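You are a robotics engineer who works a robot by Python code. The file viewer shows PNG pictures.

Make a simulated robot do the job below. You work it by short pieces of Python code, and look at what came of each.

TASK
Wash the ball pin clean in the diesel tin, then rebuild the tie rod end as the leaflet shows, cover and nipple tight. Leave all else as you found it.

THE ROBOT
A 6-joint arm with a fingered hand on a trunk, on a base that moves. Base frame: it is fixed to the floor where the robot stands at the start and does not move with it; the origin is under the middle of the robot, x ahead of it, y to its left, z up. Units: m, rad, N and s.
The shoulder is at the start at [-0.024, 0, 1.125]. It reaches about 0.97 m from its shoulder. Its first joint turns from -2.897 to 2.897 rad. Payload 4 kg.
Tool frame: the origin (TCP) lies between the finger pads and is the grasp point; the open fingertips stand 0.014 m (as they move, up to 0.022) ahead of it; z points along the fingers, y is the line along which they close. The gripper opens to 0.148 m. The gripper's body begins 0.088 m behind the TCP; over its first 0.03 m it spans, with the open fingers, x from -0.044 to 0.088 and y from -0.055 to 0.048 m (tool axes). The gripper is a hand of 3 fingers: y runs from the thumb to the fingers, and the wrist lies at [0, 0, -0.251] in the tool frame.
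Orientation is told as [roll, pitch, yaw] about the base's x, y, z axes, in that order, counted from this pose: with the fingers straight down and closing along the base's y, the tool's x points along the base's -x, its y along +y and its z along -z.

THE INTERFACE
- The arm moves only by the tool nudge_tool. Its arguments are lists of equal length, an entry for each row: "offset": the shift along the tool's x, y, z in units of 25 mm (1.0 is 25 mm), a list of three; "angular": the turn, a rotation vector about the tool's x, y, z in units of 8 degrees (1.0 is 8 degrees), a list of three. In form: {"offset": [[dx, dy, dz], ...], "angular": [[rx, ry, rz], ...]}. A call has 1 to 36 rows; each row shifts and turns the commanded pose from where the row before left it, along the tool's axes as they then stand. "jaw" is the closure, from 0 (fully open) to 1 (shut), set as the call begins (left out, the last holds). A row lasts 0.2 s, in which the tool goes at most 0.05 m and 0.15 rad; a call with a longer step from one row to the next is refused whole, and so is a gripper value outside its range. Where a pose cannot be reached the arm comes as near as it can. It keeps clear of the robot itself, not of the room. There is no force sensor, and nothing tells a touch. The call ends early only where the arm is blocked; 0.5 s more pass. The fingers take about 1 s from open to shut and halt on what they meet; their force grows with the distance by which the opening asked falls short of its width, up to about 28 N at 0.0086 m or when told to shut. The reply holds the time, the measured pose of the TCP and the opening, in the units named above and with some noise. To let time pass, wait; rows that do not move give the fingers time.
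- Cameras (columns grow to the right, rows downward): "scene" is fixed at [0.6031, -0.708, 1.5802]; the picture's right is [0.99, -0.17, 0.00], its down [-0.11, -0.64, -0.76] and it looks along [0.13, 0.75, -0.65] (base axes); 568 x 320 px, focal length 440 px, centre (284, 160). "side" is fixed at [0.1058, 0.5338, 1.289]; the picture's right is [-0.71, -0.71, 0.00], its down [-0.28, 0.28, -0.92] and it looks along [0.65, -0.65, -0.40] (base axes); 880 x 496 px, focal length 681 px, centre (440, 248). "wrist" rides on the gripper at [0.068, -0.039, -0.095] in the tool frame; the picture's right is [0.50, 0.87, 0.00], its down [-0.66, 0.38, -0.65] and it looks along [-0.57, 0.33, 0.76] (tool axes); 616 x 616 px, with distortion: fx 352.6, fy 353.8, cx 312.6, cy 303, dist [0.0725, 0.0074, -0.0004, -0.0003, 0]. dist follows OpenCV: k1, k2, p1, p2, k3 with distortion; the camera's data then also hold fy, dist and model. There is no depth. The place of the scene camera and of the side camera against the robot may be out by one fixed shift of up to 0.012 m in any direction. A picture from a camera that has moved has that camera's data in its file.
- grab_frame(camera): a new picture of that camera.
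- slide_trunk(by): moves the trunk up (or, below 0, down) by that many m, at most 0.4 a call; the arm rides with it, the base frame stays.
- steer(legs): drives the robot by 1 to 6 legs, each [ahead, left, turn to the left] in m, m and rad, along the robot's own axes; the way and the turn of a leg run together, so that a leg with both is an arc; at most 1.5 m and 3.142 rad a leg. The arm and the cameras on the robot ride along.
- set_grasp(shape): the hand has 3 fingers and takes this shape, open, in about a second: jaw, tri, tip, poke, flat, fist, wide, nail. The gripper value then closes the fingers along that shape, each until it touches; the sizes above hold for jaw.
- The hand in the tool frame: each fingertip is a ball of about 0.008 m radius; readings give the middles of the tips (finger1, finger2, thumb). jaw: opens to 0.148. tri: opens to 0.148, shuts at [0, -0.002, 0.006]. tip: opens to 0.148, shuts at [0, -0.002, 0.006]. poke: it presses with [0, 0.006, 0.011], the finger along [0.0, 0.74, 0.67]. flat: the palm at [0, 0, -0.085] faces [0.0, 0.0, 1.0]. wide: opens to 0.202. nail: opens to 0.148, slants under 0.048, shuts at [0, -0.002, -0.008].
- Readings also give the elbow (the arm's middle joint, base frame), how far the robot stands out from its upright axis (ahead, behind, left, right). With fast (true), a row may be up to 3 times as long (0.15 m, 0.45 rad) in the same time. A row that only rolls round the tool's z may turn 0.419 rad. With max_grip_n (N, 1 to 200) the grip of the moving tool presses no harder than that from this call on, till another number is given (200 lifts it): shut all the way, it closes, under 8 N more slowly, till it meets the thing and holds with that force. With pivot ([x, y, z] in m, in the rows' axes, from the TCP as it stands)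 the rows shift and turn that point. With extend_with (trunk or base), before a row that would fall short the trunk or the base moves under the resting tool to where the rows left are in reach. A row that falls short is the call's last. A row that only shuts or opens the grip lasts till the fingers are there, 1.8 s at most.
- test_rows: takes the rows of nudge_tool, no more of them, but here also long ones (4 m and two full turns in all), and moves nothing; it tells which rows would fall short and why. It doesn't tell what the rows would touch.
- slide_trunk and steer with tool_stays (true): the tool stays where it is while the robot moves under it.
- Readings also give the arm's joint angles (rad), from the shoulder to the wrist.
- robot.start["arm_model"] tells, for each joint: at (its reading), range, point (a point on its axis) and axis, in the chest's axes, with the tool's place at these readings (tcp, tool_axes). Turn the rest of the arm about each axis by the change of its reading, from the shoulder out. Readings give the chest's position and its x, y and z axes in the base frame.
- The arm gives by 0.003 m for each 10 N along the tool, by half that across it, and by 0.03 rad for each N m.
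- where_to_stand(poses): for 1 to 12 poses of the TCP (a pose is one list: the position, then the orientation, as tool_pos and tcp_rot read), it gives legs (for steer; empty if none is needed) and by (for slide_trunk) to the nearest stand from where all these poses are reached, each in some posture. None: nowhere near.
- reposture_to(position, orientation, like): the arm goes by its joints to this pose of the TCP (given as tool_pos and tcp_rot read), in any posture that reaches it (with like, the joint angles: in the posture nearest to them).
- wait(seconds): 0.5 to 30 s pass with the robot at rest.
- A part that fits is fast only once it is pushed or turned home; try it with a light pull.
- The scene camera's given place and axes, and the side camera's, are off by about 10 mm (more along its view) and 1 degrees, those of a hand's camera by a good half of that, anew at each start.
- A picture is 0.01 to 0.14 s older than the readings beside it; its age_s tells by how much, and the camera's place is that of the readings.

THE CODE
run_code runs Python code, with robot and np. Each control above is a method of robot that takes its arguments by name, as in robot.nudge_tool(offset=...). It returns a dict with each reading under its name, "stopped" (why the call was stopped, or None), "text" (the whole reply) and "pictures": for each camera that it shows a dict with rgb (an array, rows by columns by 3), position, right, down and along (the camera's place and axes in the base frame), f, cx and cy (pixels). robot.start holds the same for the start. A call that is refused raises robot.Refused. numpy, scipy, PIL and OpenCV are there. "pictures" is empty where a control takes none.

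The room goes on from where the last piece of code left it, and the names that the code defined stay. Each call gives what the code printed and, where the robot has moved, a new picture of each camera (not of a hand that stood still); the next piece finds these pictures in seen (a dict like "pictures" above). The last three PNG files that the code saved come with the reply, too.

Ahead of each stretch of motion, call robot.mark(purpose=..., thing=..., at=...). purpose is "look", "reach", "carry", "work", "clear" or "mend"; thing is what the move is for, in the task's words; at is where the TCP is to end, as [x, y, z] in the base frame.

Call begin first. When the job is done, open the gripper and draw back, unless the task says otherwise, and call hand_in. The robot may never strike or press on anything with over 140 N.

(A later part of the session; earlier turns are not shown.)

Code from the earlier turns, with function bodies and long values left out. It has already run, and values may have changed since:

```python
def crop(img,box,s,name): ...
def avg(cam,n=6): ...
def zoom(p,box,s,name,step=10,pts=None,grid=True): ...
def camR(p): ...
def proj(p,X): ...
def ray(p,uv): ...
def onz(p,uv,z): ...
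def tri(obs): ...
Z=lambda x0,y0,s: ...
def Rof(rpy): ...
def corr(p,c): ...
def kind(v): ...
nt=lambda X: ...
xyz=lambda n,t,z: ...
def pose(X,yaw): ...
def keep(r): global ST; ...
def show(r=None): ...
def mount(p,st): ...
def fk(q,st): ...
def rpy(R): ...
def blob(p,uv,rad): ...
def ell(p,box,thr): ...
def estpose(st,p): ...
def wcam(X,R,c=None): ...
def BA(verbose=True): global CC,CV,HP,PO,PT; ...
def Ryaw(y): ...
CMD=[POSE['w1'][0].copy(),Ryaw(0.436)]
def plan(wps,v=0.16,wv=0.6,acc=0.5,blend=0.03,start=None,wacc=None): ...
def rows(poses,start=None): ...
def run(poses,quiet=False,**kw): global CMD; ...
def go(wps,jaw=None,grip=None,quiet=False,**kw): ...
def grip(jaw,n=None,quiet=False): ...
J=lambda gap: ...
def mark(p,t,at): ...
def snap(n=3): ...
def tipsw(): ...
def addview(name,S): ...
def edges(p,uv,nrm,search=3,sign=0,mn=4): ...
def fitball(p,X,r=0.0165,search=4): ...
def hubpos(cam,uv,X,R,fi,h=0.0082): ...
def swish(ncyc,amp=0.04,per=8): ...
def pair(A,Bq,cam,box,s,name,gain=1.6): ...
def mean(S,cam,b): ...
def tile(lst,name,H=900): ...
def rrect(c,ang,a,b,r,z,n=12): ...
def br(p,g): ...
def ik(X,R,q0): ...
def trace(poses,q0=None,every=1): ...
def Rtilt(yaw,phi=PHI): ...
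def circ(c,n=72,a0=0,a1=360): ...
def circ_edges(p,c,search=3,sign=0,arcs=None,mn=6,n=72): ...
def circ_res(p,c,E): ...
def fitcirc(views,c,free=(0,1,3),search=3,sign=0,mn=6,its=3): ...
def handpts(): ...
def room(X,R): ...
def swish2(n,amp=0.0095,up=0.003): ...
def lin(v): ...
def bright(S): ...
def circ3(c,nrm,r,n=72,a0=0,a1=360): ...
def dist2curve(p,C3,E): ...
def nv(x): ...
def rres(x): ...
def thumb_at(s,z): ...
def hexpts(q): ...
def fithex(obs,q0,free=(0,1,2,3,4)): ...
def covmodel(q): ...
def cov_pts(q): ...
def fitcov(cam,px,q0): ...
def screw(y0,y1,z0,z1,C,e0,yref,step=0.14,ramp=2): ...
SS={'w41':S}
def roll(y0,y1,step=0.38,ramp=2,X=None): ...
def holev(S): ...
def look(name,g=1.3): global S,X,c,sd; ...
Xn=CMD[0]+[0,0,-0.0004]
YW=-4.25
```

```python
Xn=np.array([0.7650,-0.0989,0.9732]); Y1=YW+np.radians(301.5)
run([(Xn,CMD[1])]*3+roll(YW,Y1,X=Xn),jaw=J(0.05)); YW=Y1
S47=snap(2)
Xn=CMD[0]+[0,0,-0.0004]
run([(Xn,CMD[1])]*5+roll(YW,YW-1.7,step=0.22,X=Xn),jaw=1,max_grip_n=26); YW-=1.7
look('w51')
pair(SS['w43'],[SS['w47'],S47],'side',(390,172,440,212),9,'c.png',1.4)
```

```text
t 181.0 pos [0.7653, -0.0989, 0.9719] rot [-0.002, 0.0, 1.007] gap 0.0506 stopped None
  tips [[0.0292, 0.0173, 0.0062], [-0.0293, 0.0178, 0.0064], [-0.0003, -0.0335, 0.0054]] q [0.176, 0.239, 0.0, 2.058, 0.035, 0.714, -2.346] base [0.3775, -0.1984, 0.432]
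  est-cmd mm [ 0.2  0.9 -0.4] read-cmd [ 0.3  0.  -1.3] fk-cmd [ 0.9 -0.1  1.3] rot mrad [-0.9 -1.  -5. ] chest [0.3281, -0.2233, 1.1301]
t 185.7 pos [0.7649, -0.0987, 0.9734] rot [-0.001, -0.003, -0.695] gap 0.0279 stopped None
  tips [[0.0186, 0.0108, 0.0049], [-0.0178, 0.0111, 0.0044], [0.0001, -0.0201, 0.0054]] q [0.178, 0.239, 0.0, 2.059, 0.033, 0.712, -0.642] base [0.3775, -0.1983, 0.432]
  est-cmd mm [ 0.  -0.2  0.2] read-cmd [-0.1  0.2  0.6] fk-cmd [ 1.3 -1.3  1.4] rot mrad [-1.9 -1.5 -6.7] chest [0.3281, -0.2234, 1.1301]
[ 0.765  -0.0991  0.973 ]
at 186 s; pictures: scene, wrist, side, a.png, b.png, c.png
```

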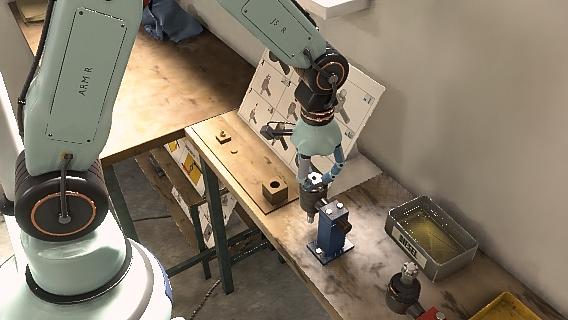

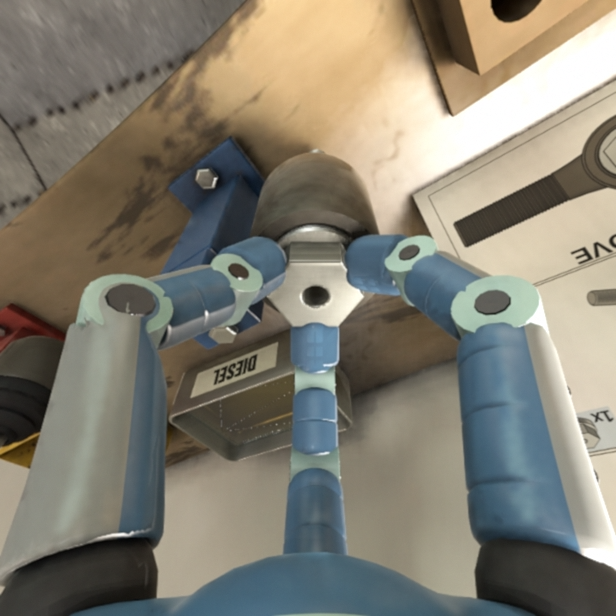

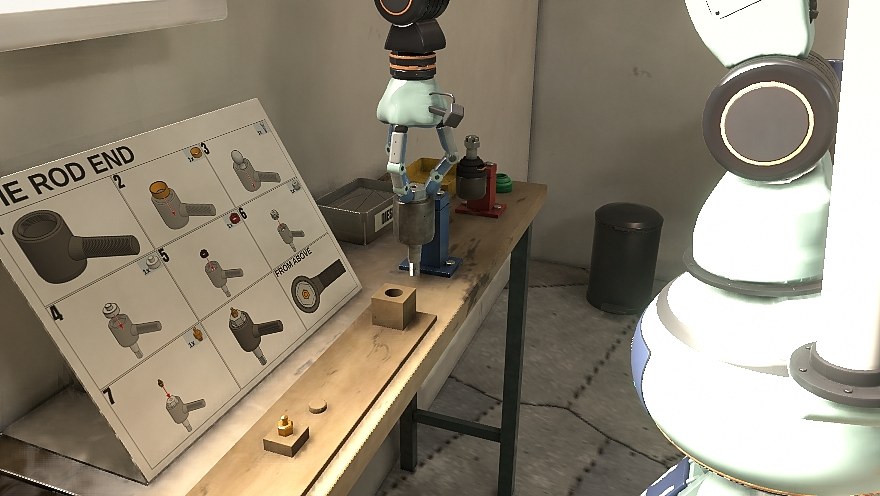

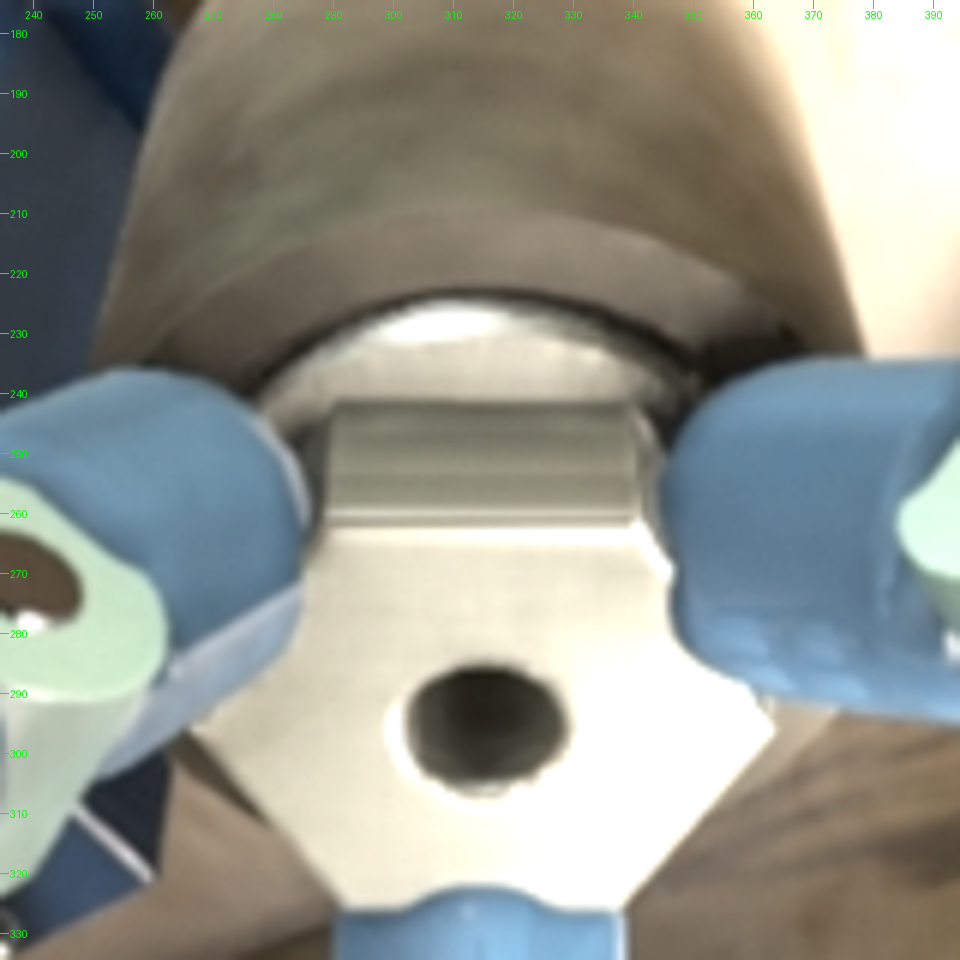

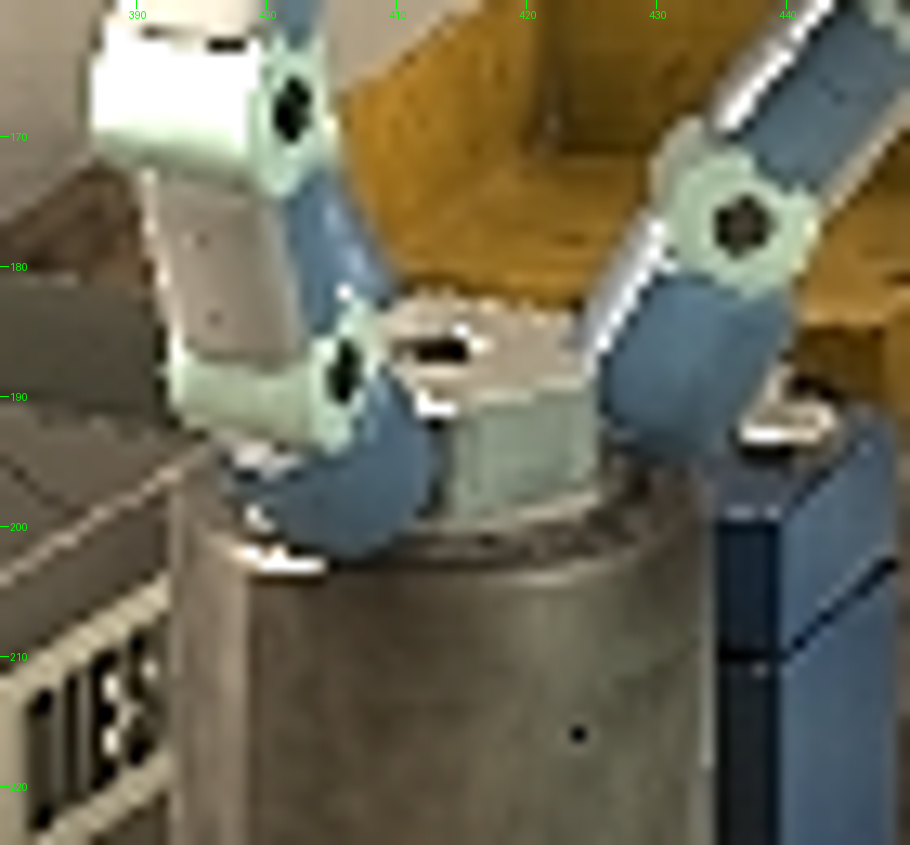

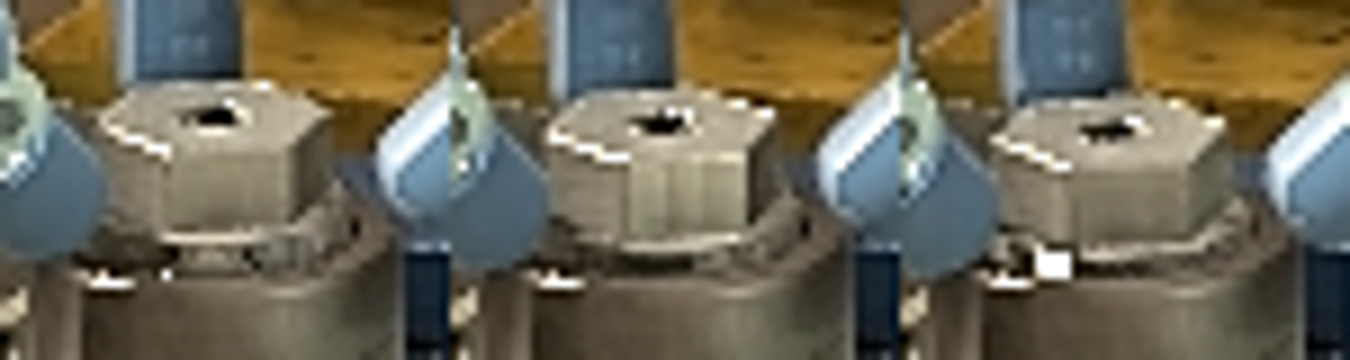

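```python
Xn=CMD[0]+[0,0,-0.0003]
run([(Xn,CMD[1])]+roll(YW,YW-1.8,step=0.22,X=Xn)); YW-=1.8
look('w52')
```

```text
t 188.6 pos [0.7652, -0.0982, 0.9743] rot [0.003, -0.001, -2.492] gap 0.0285 stopped None
  tips [[0.0186, 0.0108, 0.0049], [-0.0178, 0.0111, 0.0044], [0.0001, -0.0201, 0.0054]] q [0.175, 0.241, 0.0, 2.061, 0.031, 0.71, 1.157] base [0.3774, -0.1984, 0.432]
  est-cmd mm [-0.3  0.2  1. ] read-cmd [0.2 0.7 1.8] fk-cmd [-0.1 -0.5  0.4] rot mrad [-3.1 -1.5 -2.9] chest [0.3278, -0.2232, 1.1301]
[ 0.7647 -0.0987  0.9735]
at 189 s; pictures: scene, wrist, side, a.png, b.png
```

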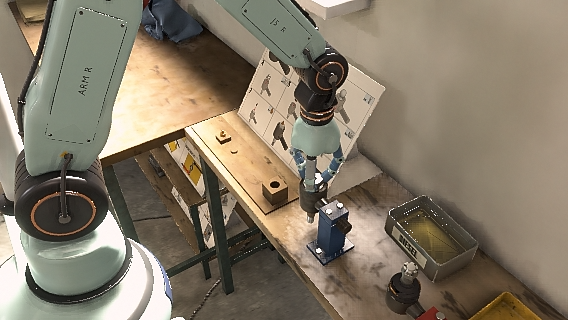

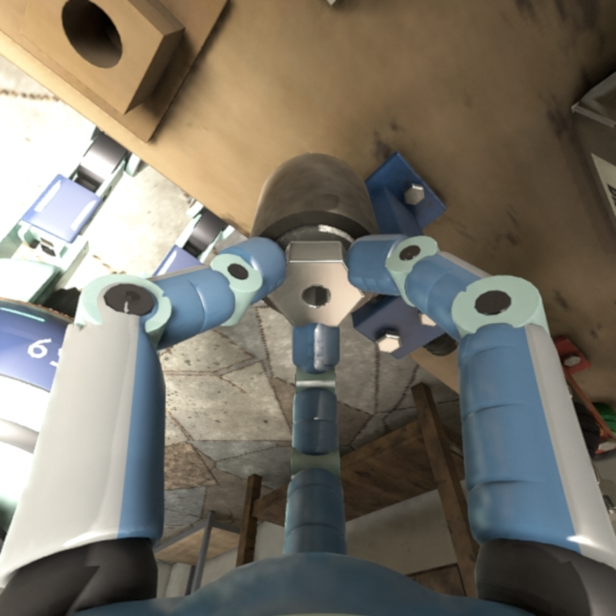

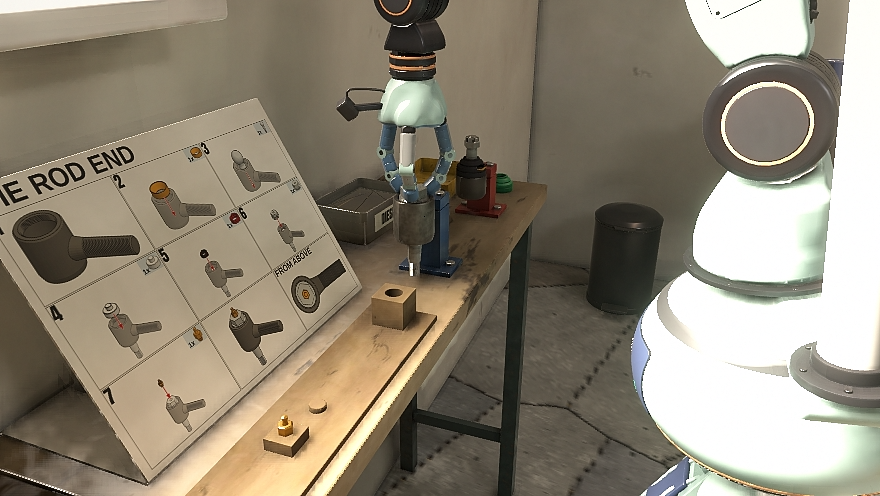

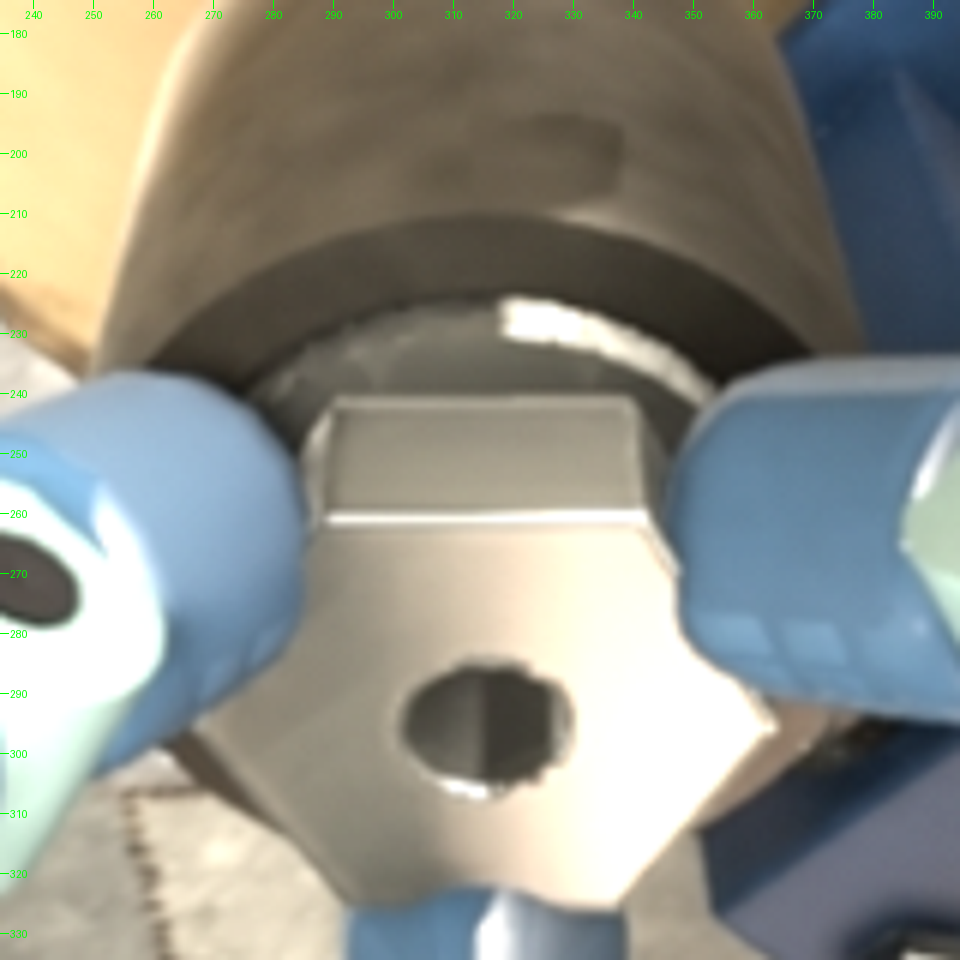

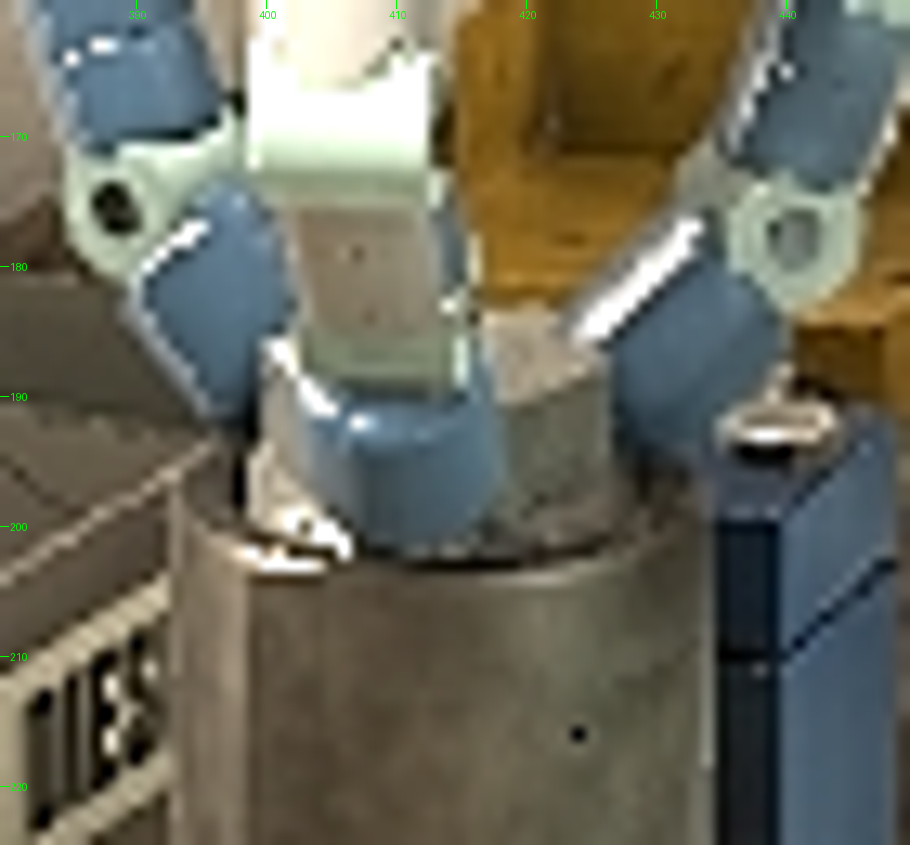

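```python
Xn=CMD[0]+[0,0,-0.0003]
run([(Xn,CMD[1])]+roll(YW,-4.25,step=0.22,X=Xn)); YW=-4.25
look('w53',1.8)
```

```text
t 191.4 pos [0.7663, -0.0982, 0.9718] rot [0.003, 0.003, 2.027] gap 0.0286 stopped None
  tips [[0.0186, 0.0108, 0.0049], [-0.0169, 0.0118, 0.0052], [0.0001, -0.0201, 0.0054]] q [0.175, 0.243, 0.0, 2.058, 0.028, 0.712, 2.927] base [0.3775, -0.1984, 0.432]
  est-cmd mm [ 0.7  0.7 -0.2] read-cmd [ 1.3  0.7 -0.4] fk-cmd [ 1.3 -0.4  0.3] rot mrad [-4.5  1.  -7.1] chest [0.3285, -0.2228, 1.1301]
[ 0.7657 -0.0982  0.972 ]
at 191 s; pictures: scene, wrist, side, a.png, b.png
```

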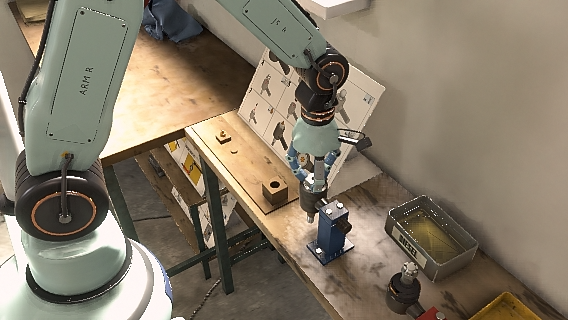

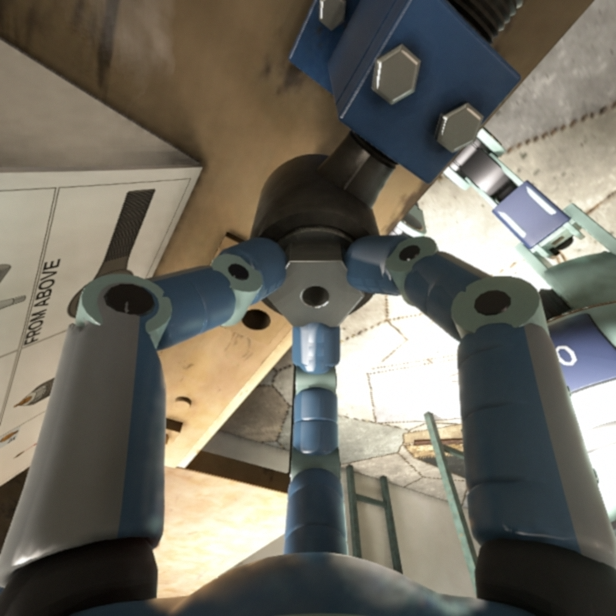

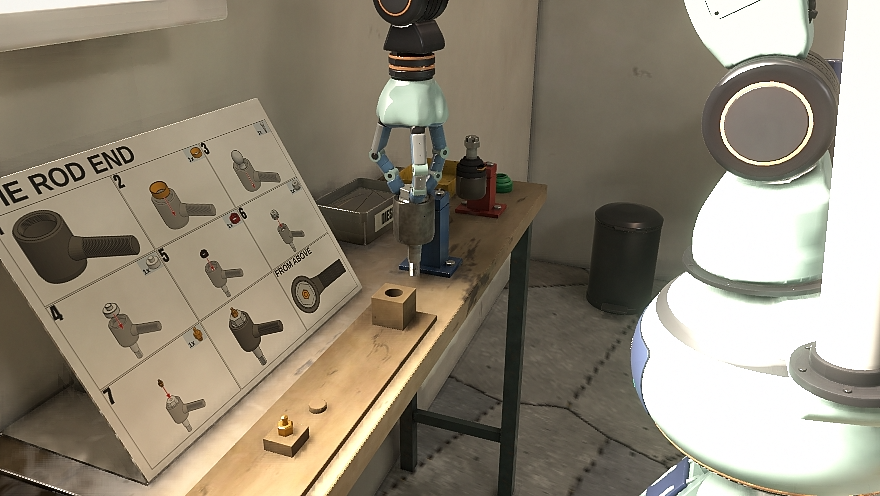

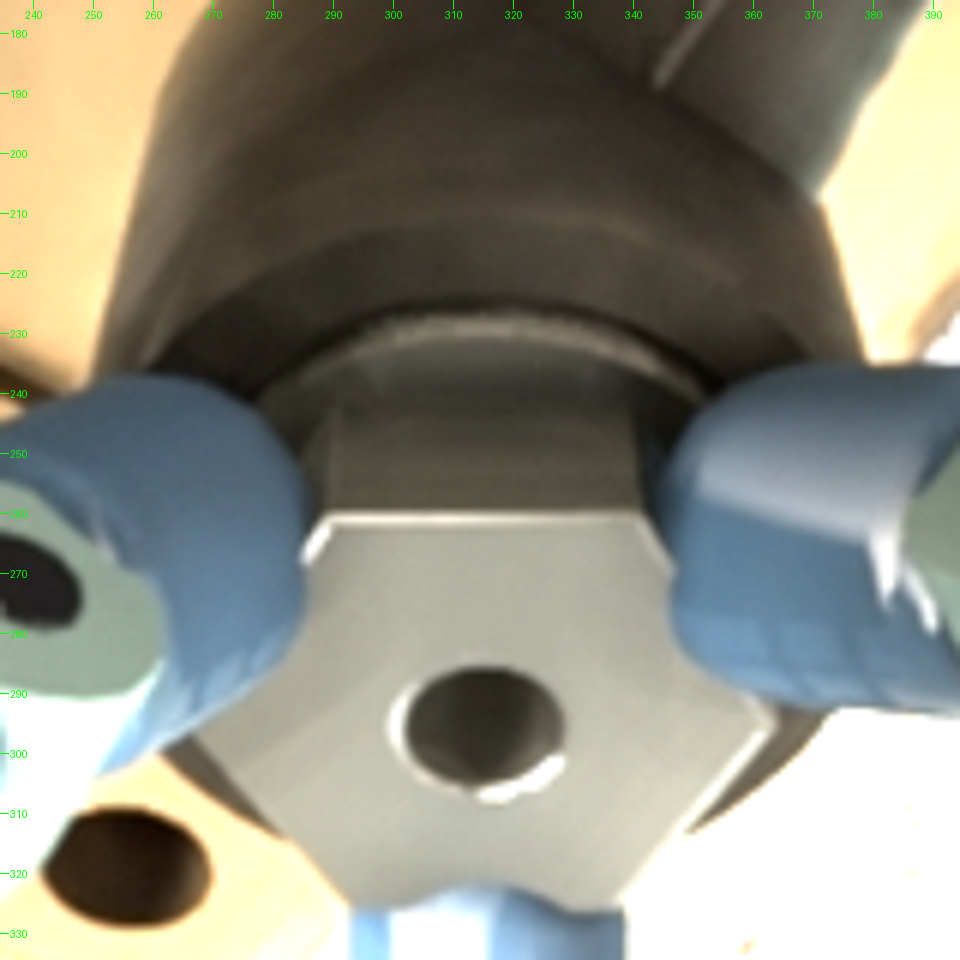

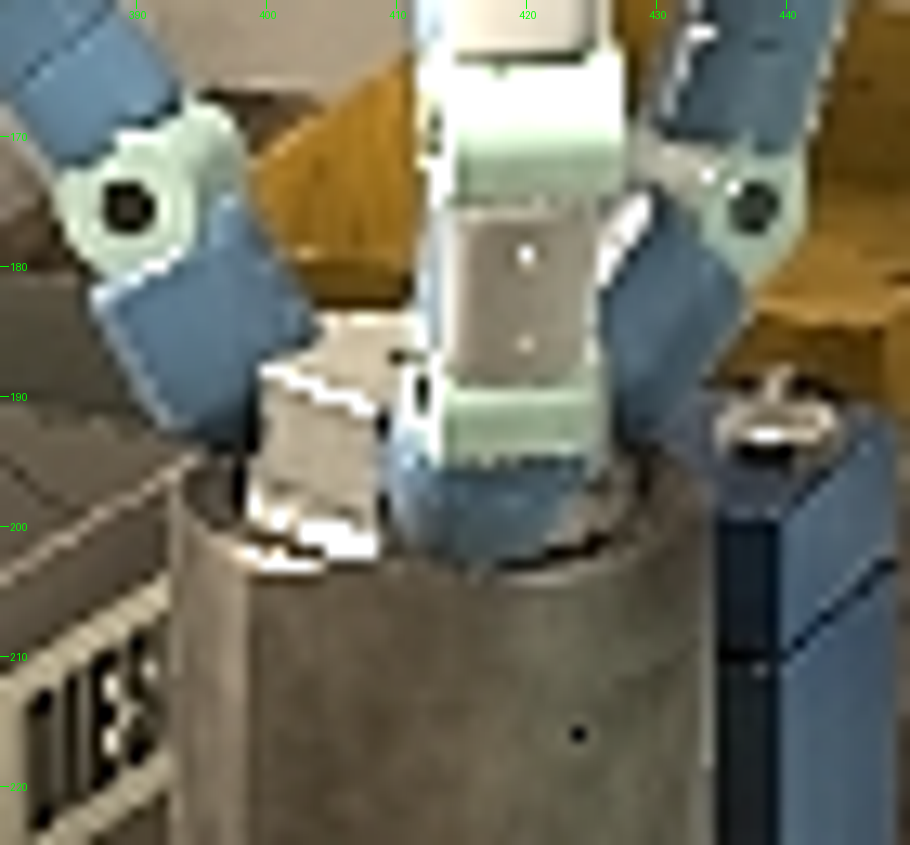

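```python
Xn=np.array([0.7649,-0.0989,0.9727]); Y1=YW+np.radians(300.5)
run([(Xn,CMD[1])]*3+roll(YW,Y1,X=Xn),jaw=J(0.05)); YW=Y1
S48=snap(2)
Xn=CMD[0]+[0,0,-0.0005]
run([(Xn,CMD[1])]*5+roll(YW,YW-1.7,step=0.22,X=Xn),jaw=1,max_grip_n=26); YW-=1.7
look('w54')
pair(SS['w47'],[S47,S48],'side',(390,172,440,212),9,'c.png',1.4)
```

```text
t 196.5 pos [0.7661, -0.0987, 0.9742] rot [-0.002, 0.004, 0.993] gap 0.0508 stopped None
  tips [[0.0282, 0.0179, 0.0063], [-0.0288, 0.0166, 0.0061], [0.0011, -0.0331, 0.0062]] q [0.176, 0.241, 0.0, 2.058, 0.031, 0.716, -2.325] base [0.3775, -0.1984, 0.432]
  est-cmd mm [1.  0.5 0.7] read-cmd [1.2 0.2 1.5] fk-cmd [ 0.3 -0.9  1. ] rot mrad [-4.6  0.2 -2.8] chest [0.328, -0.2233, 1.1301]
t 201.4 pos [0.7666, -0.0988, 0.9709] rot [-0.004, 0.001, -0.709] gap 0.0289 stopped None
  tips [[0.0177, 0.0098, 0.0043], [-0.0182, 0.0097, 0.0055], [-0.0002, -0.0215, 0.0054]] q [0.176, 0.244, 0.0, 2.058, 0.035, 0.714, -0.63] base [0.3774, -0.1984, 0.432]
  est-cmd mm [ 1.5 -0.2 -0.4] read-cmd [ 1.7  0.1 -1.3] fk-cmd [ 0.5 -0.2 -0. ] rot mrad [-1.7  3.6 -3.3] chest [0.3284, -0.2232, 1.1301]
[ 0.7664 -0.0991  0.9718]
at 201 s; pictures: scene, wrist, side, a.png, b.png, c.png
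```

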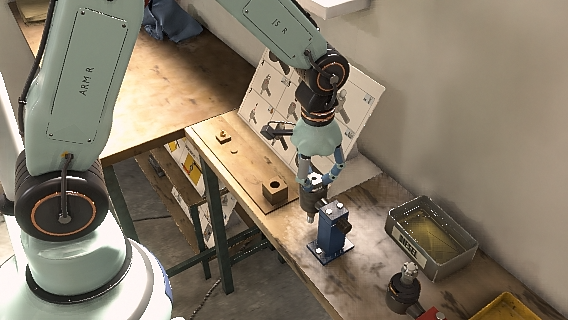

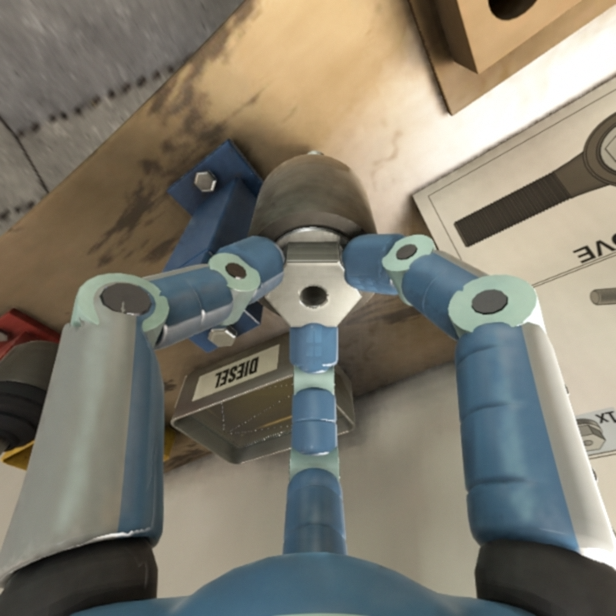

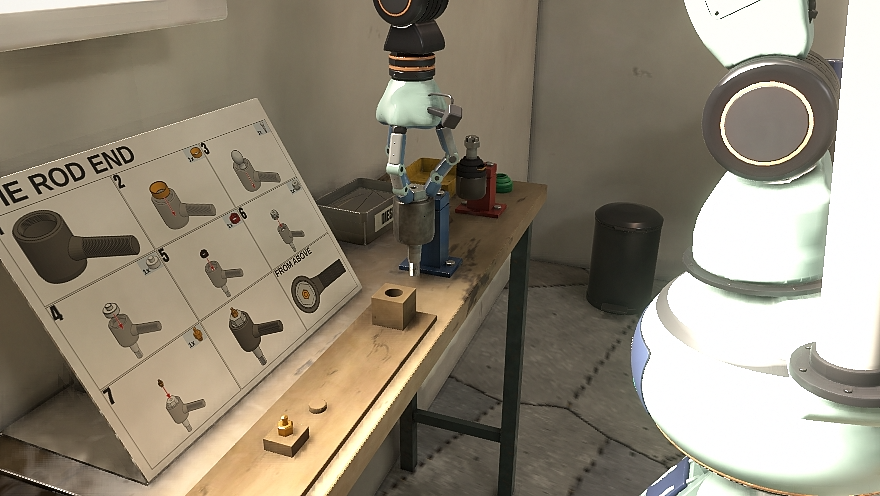

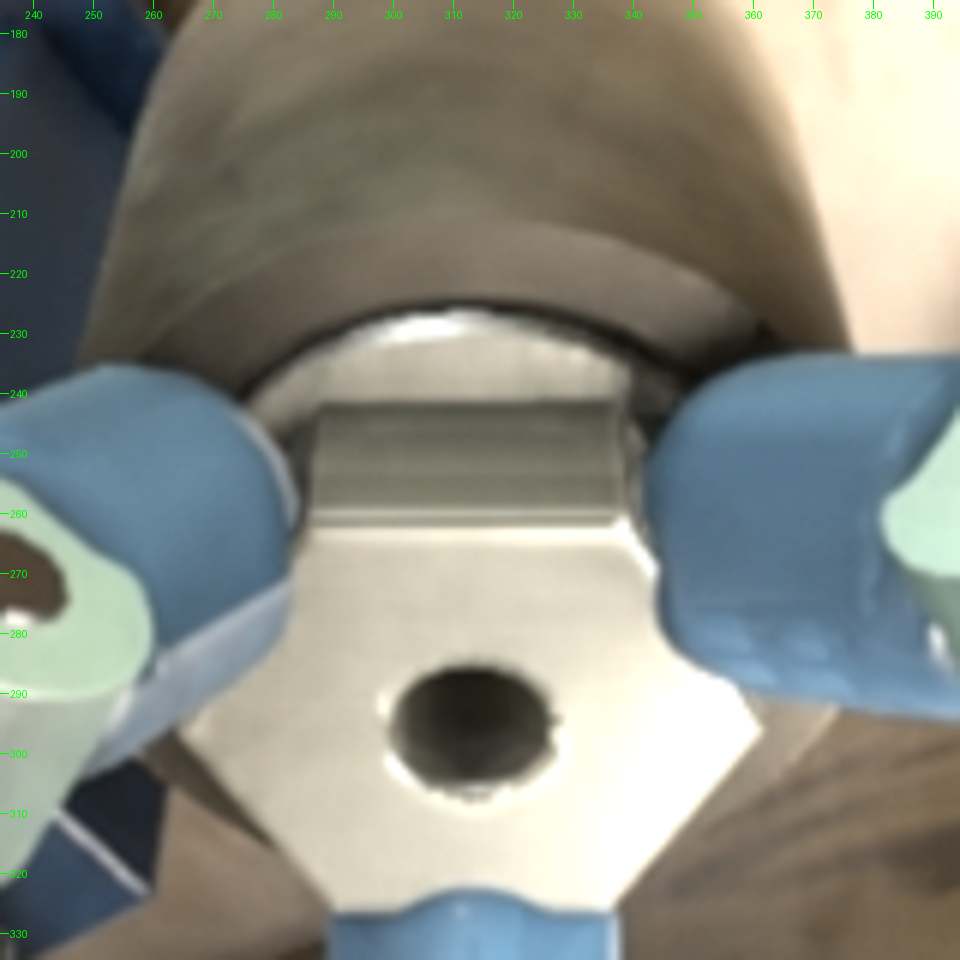

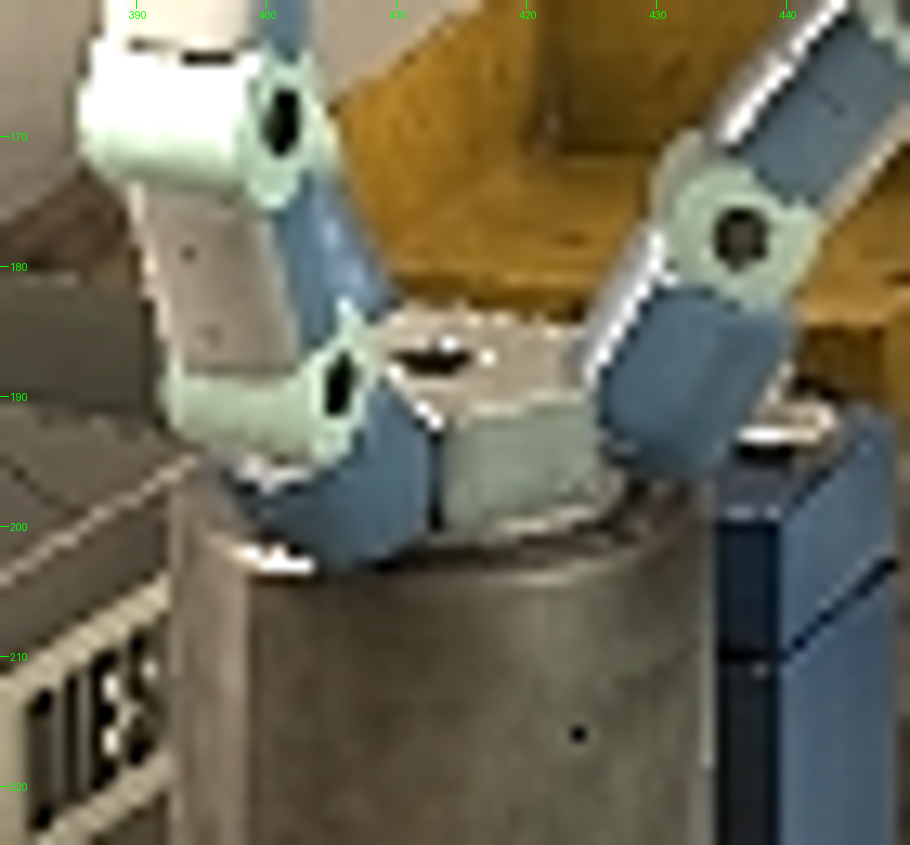

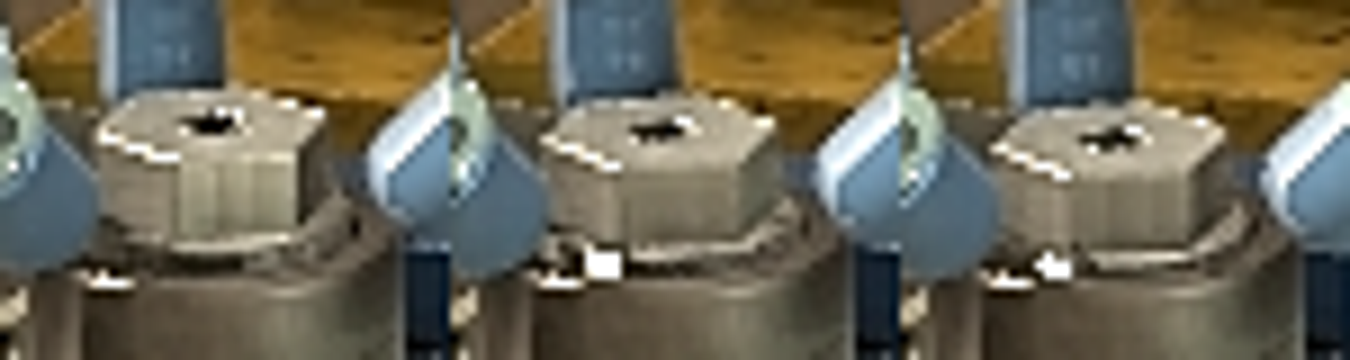

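```python
Xn=CMD[0]+[0,0,-0.0003]
run([(Xn,CMD[1])]+roll(YW,YW-1.75,step=0.2,X=Xn)); YW-=1.75
look('w55')
```

```text
t 204.3 pos [0.7665, -0.0991, 0.9706] rot [0.005, 0.0, -2.458] gap 0.0288 stopped None
  tips [[0.0187, 0.0093, 0.0047], [-0.0168, 0.0111, 0.0048], [-0.0002, -0.0215, 0.0054]] q [0.175, 0.241, 0.0, 2.063, 0.03, 0.703, 1.127] base [0.3774, -0.1984, 0.432]
  est-cmd mm [ 1.4 -0.4 -1.2] read-cmd [ 1.6 -0.2 -1.3] fk-cmd [ 1.2 -0.8  0.4] rot mrad [-3.2 -3.4 -2.5] chest [0.3282, -0.2235, 1.1301]
[ 0.7663 -0.0993  0.9707]
at 204 s; pictures: scene, wrist, side, a.png, b.png
```

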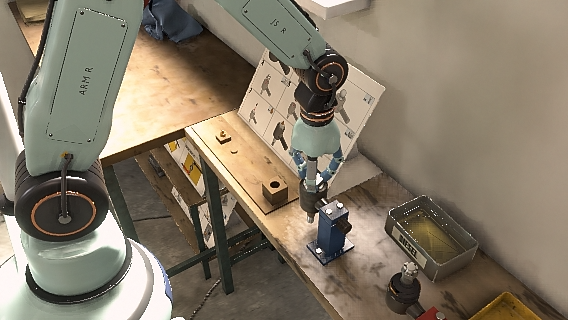

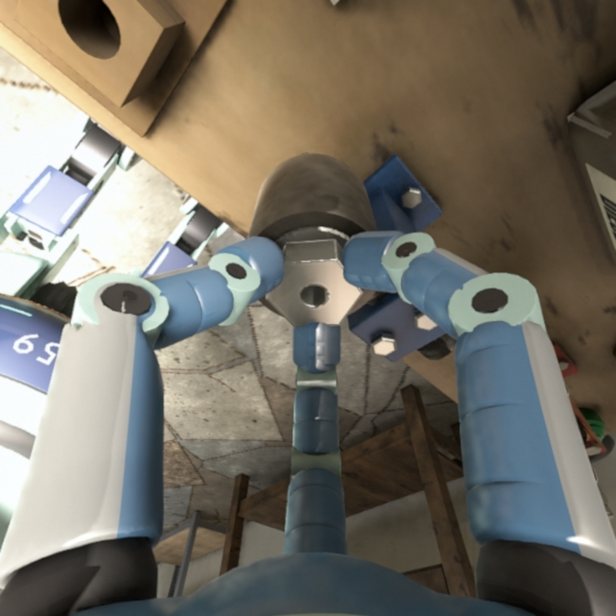

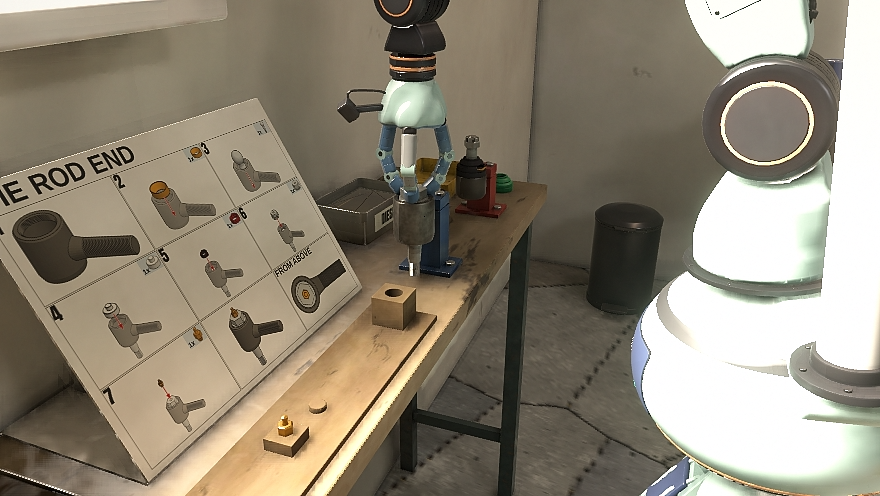

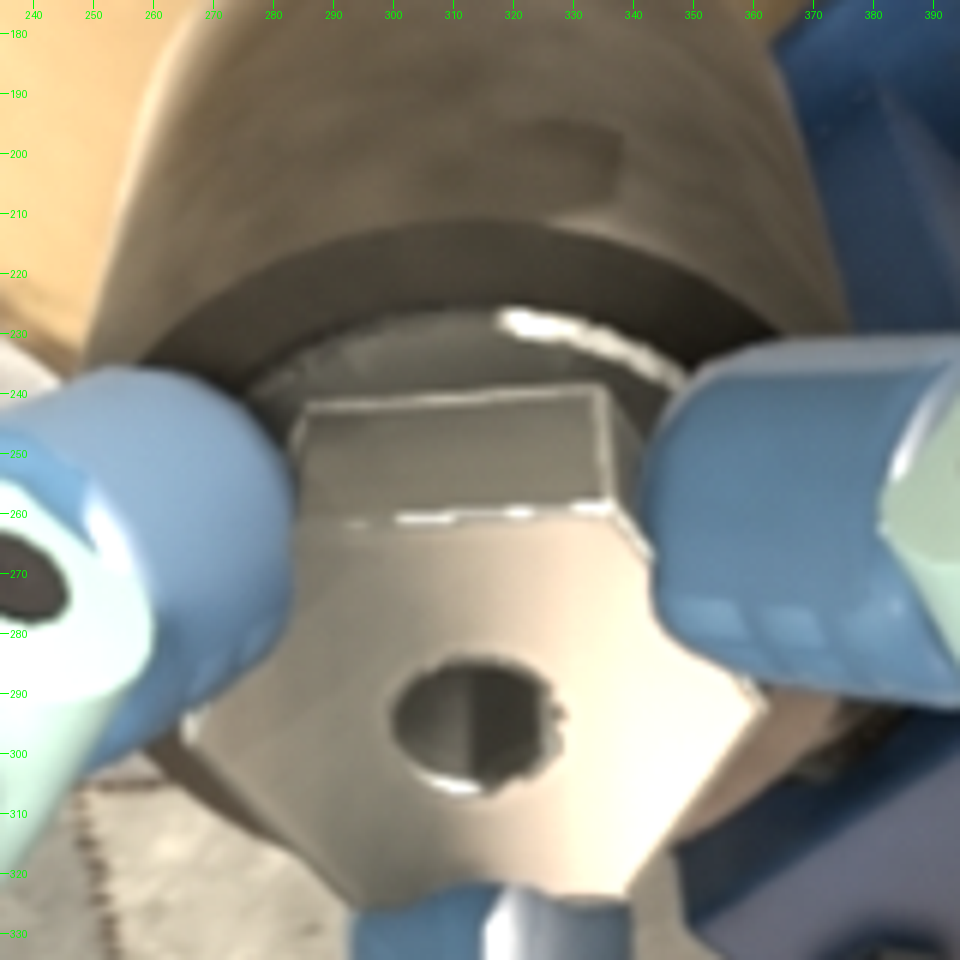

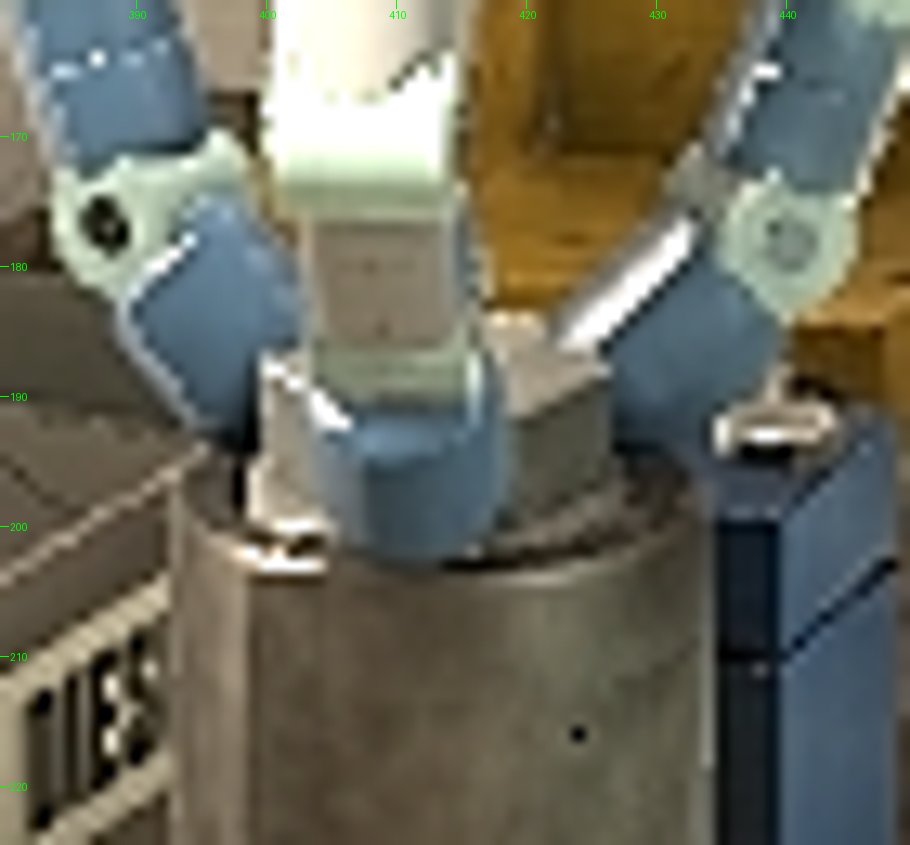

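```python
run(roll(YW,YW-0.3,step=0.06,ramp=1),max_grip_n=200); YW-=0.3
look('w56')
```

```text
t 205.8 pos [0.7664, -0.0993, 0.9705] rot [0.003, -0.003, -2.747] gap 0.0288 stopped None
  tips [[0.0197, 0.0091, 0.0056], [-0.0168, 0.0111, 0.0048], [-0.0002, -0.0215, 0.0054]] q [0.176, 0.243, 0.0, 2.061, 0.033, 0.71, 1.41] base [0.3775, -0.1984, 0.432]
  est-cmd mm [ 0.4 -0.8 -1.1] read-cmd [ 1.5 -0.4 -1.4] fk-cmd [ 0.2 -0.7 -0. ] rot mrad [-2.1  1.8  7.8] chest [0.3283, -0.2232, 1.1301]
[ 0.7653 -0.0997  0.9708]
at 206 s; pictures: scene, wrist, side, a.png, b.png
```

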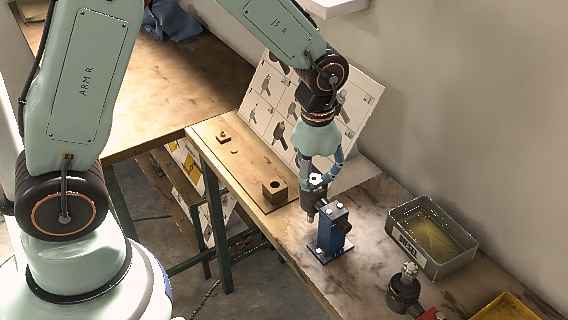

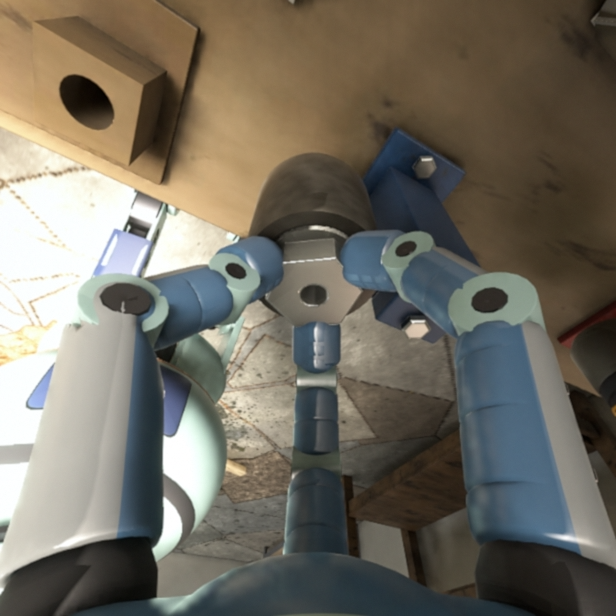

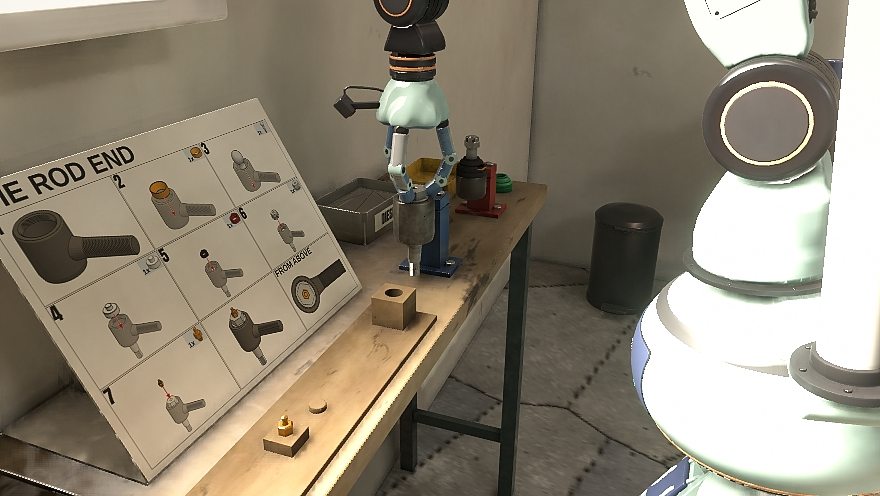

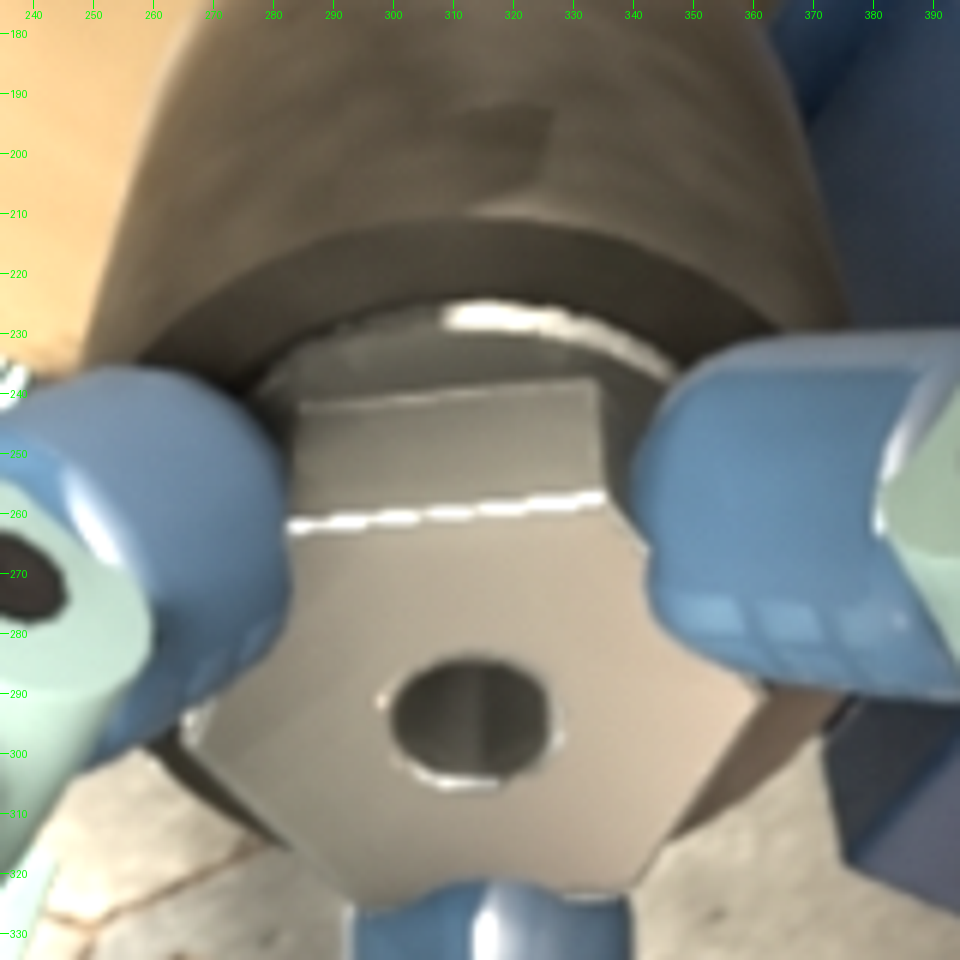

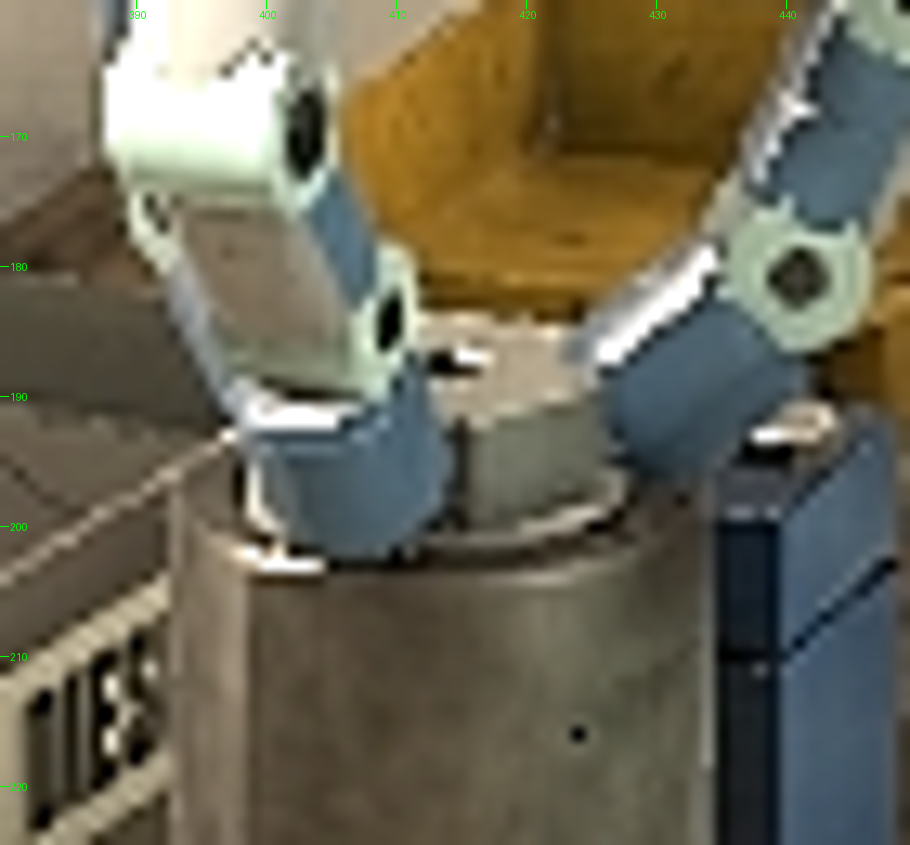

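```python
run(roll(YW,YW-0.3,step=0.06,ramp=1)); YW-=0.3
look('w57')
```

```text
t 207.5 pos [0.7642, -0.098, 0.9723] rot [0.001, -0.003, -3.032] gap 0.0288 stopped None
  tips [[0.0214, 0.005, 0.0054], [-0.0141, 0.0157, 0.0054], [-0.0002, -0.0215, 0.0054]] q [0.178, 0.243, 0.0, 2.061, 0.038, 0.71, 1.693] base [0.3775, -0.1984, 0.432]
  est-cmd mm [-1.2  0.9 -0.1] read-cmd [-0.7  0.9  0.4] fk-cmd [ 0.  -0.7  0.1] rot mrad [-0.4  3.2 22.6] chest [0.328, -0.2232, 1.1301]
[ 0.7637 -0.098   0.9718]
at 207 s; pictures: scene, wrist, side, a.png, b.png
```

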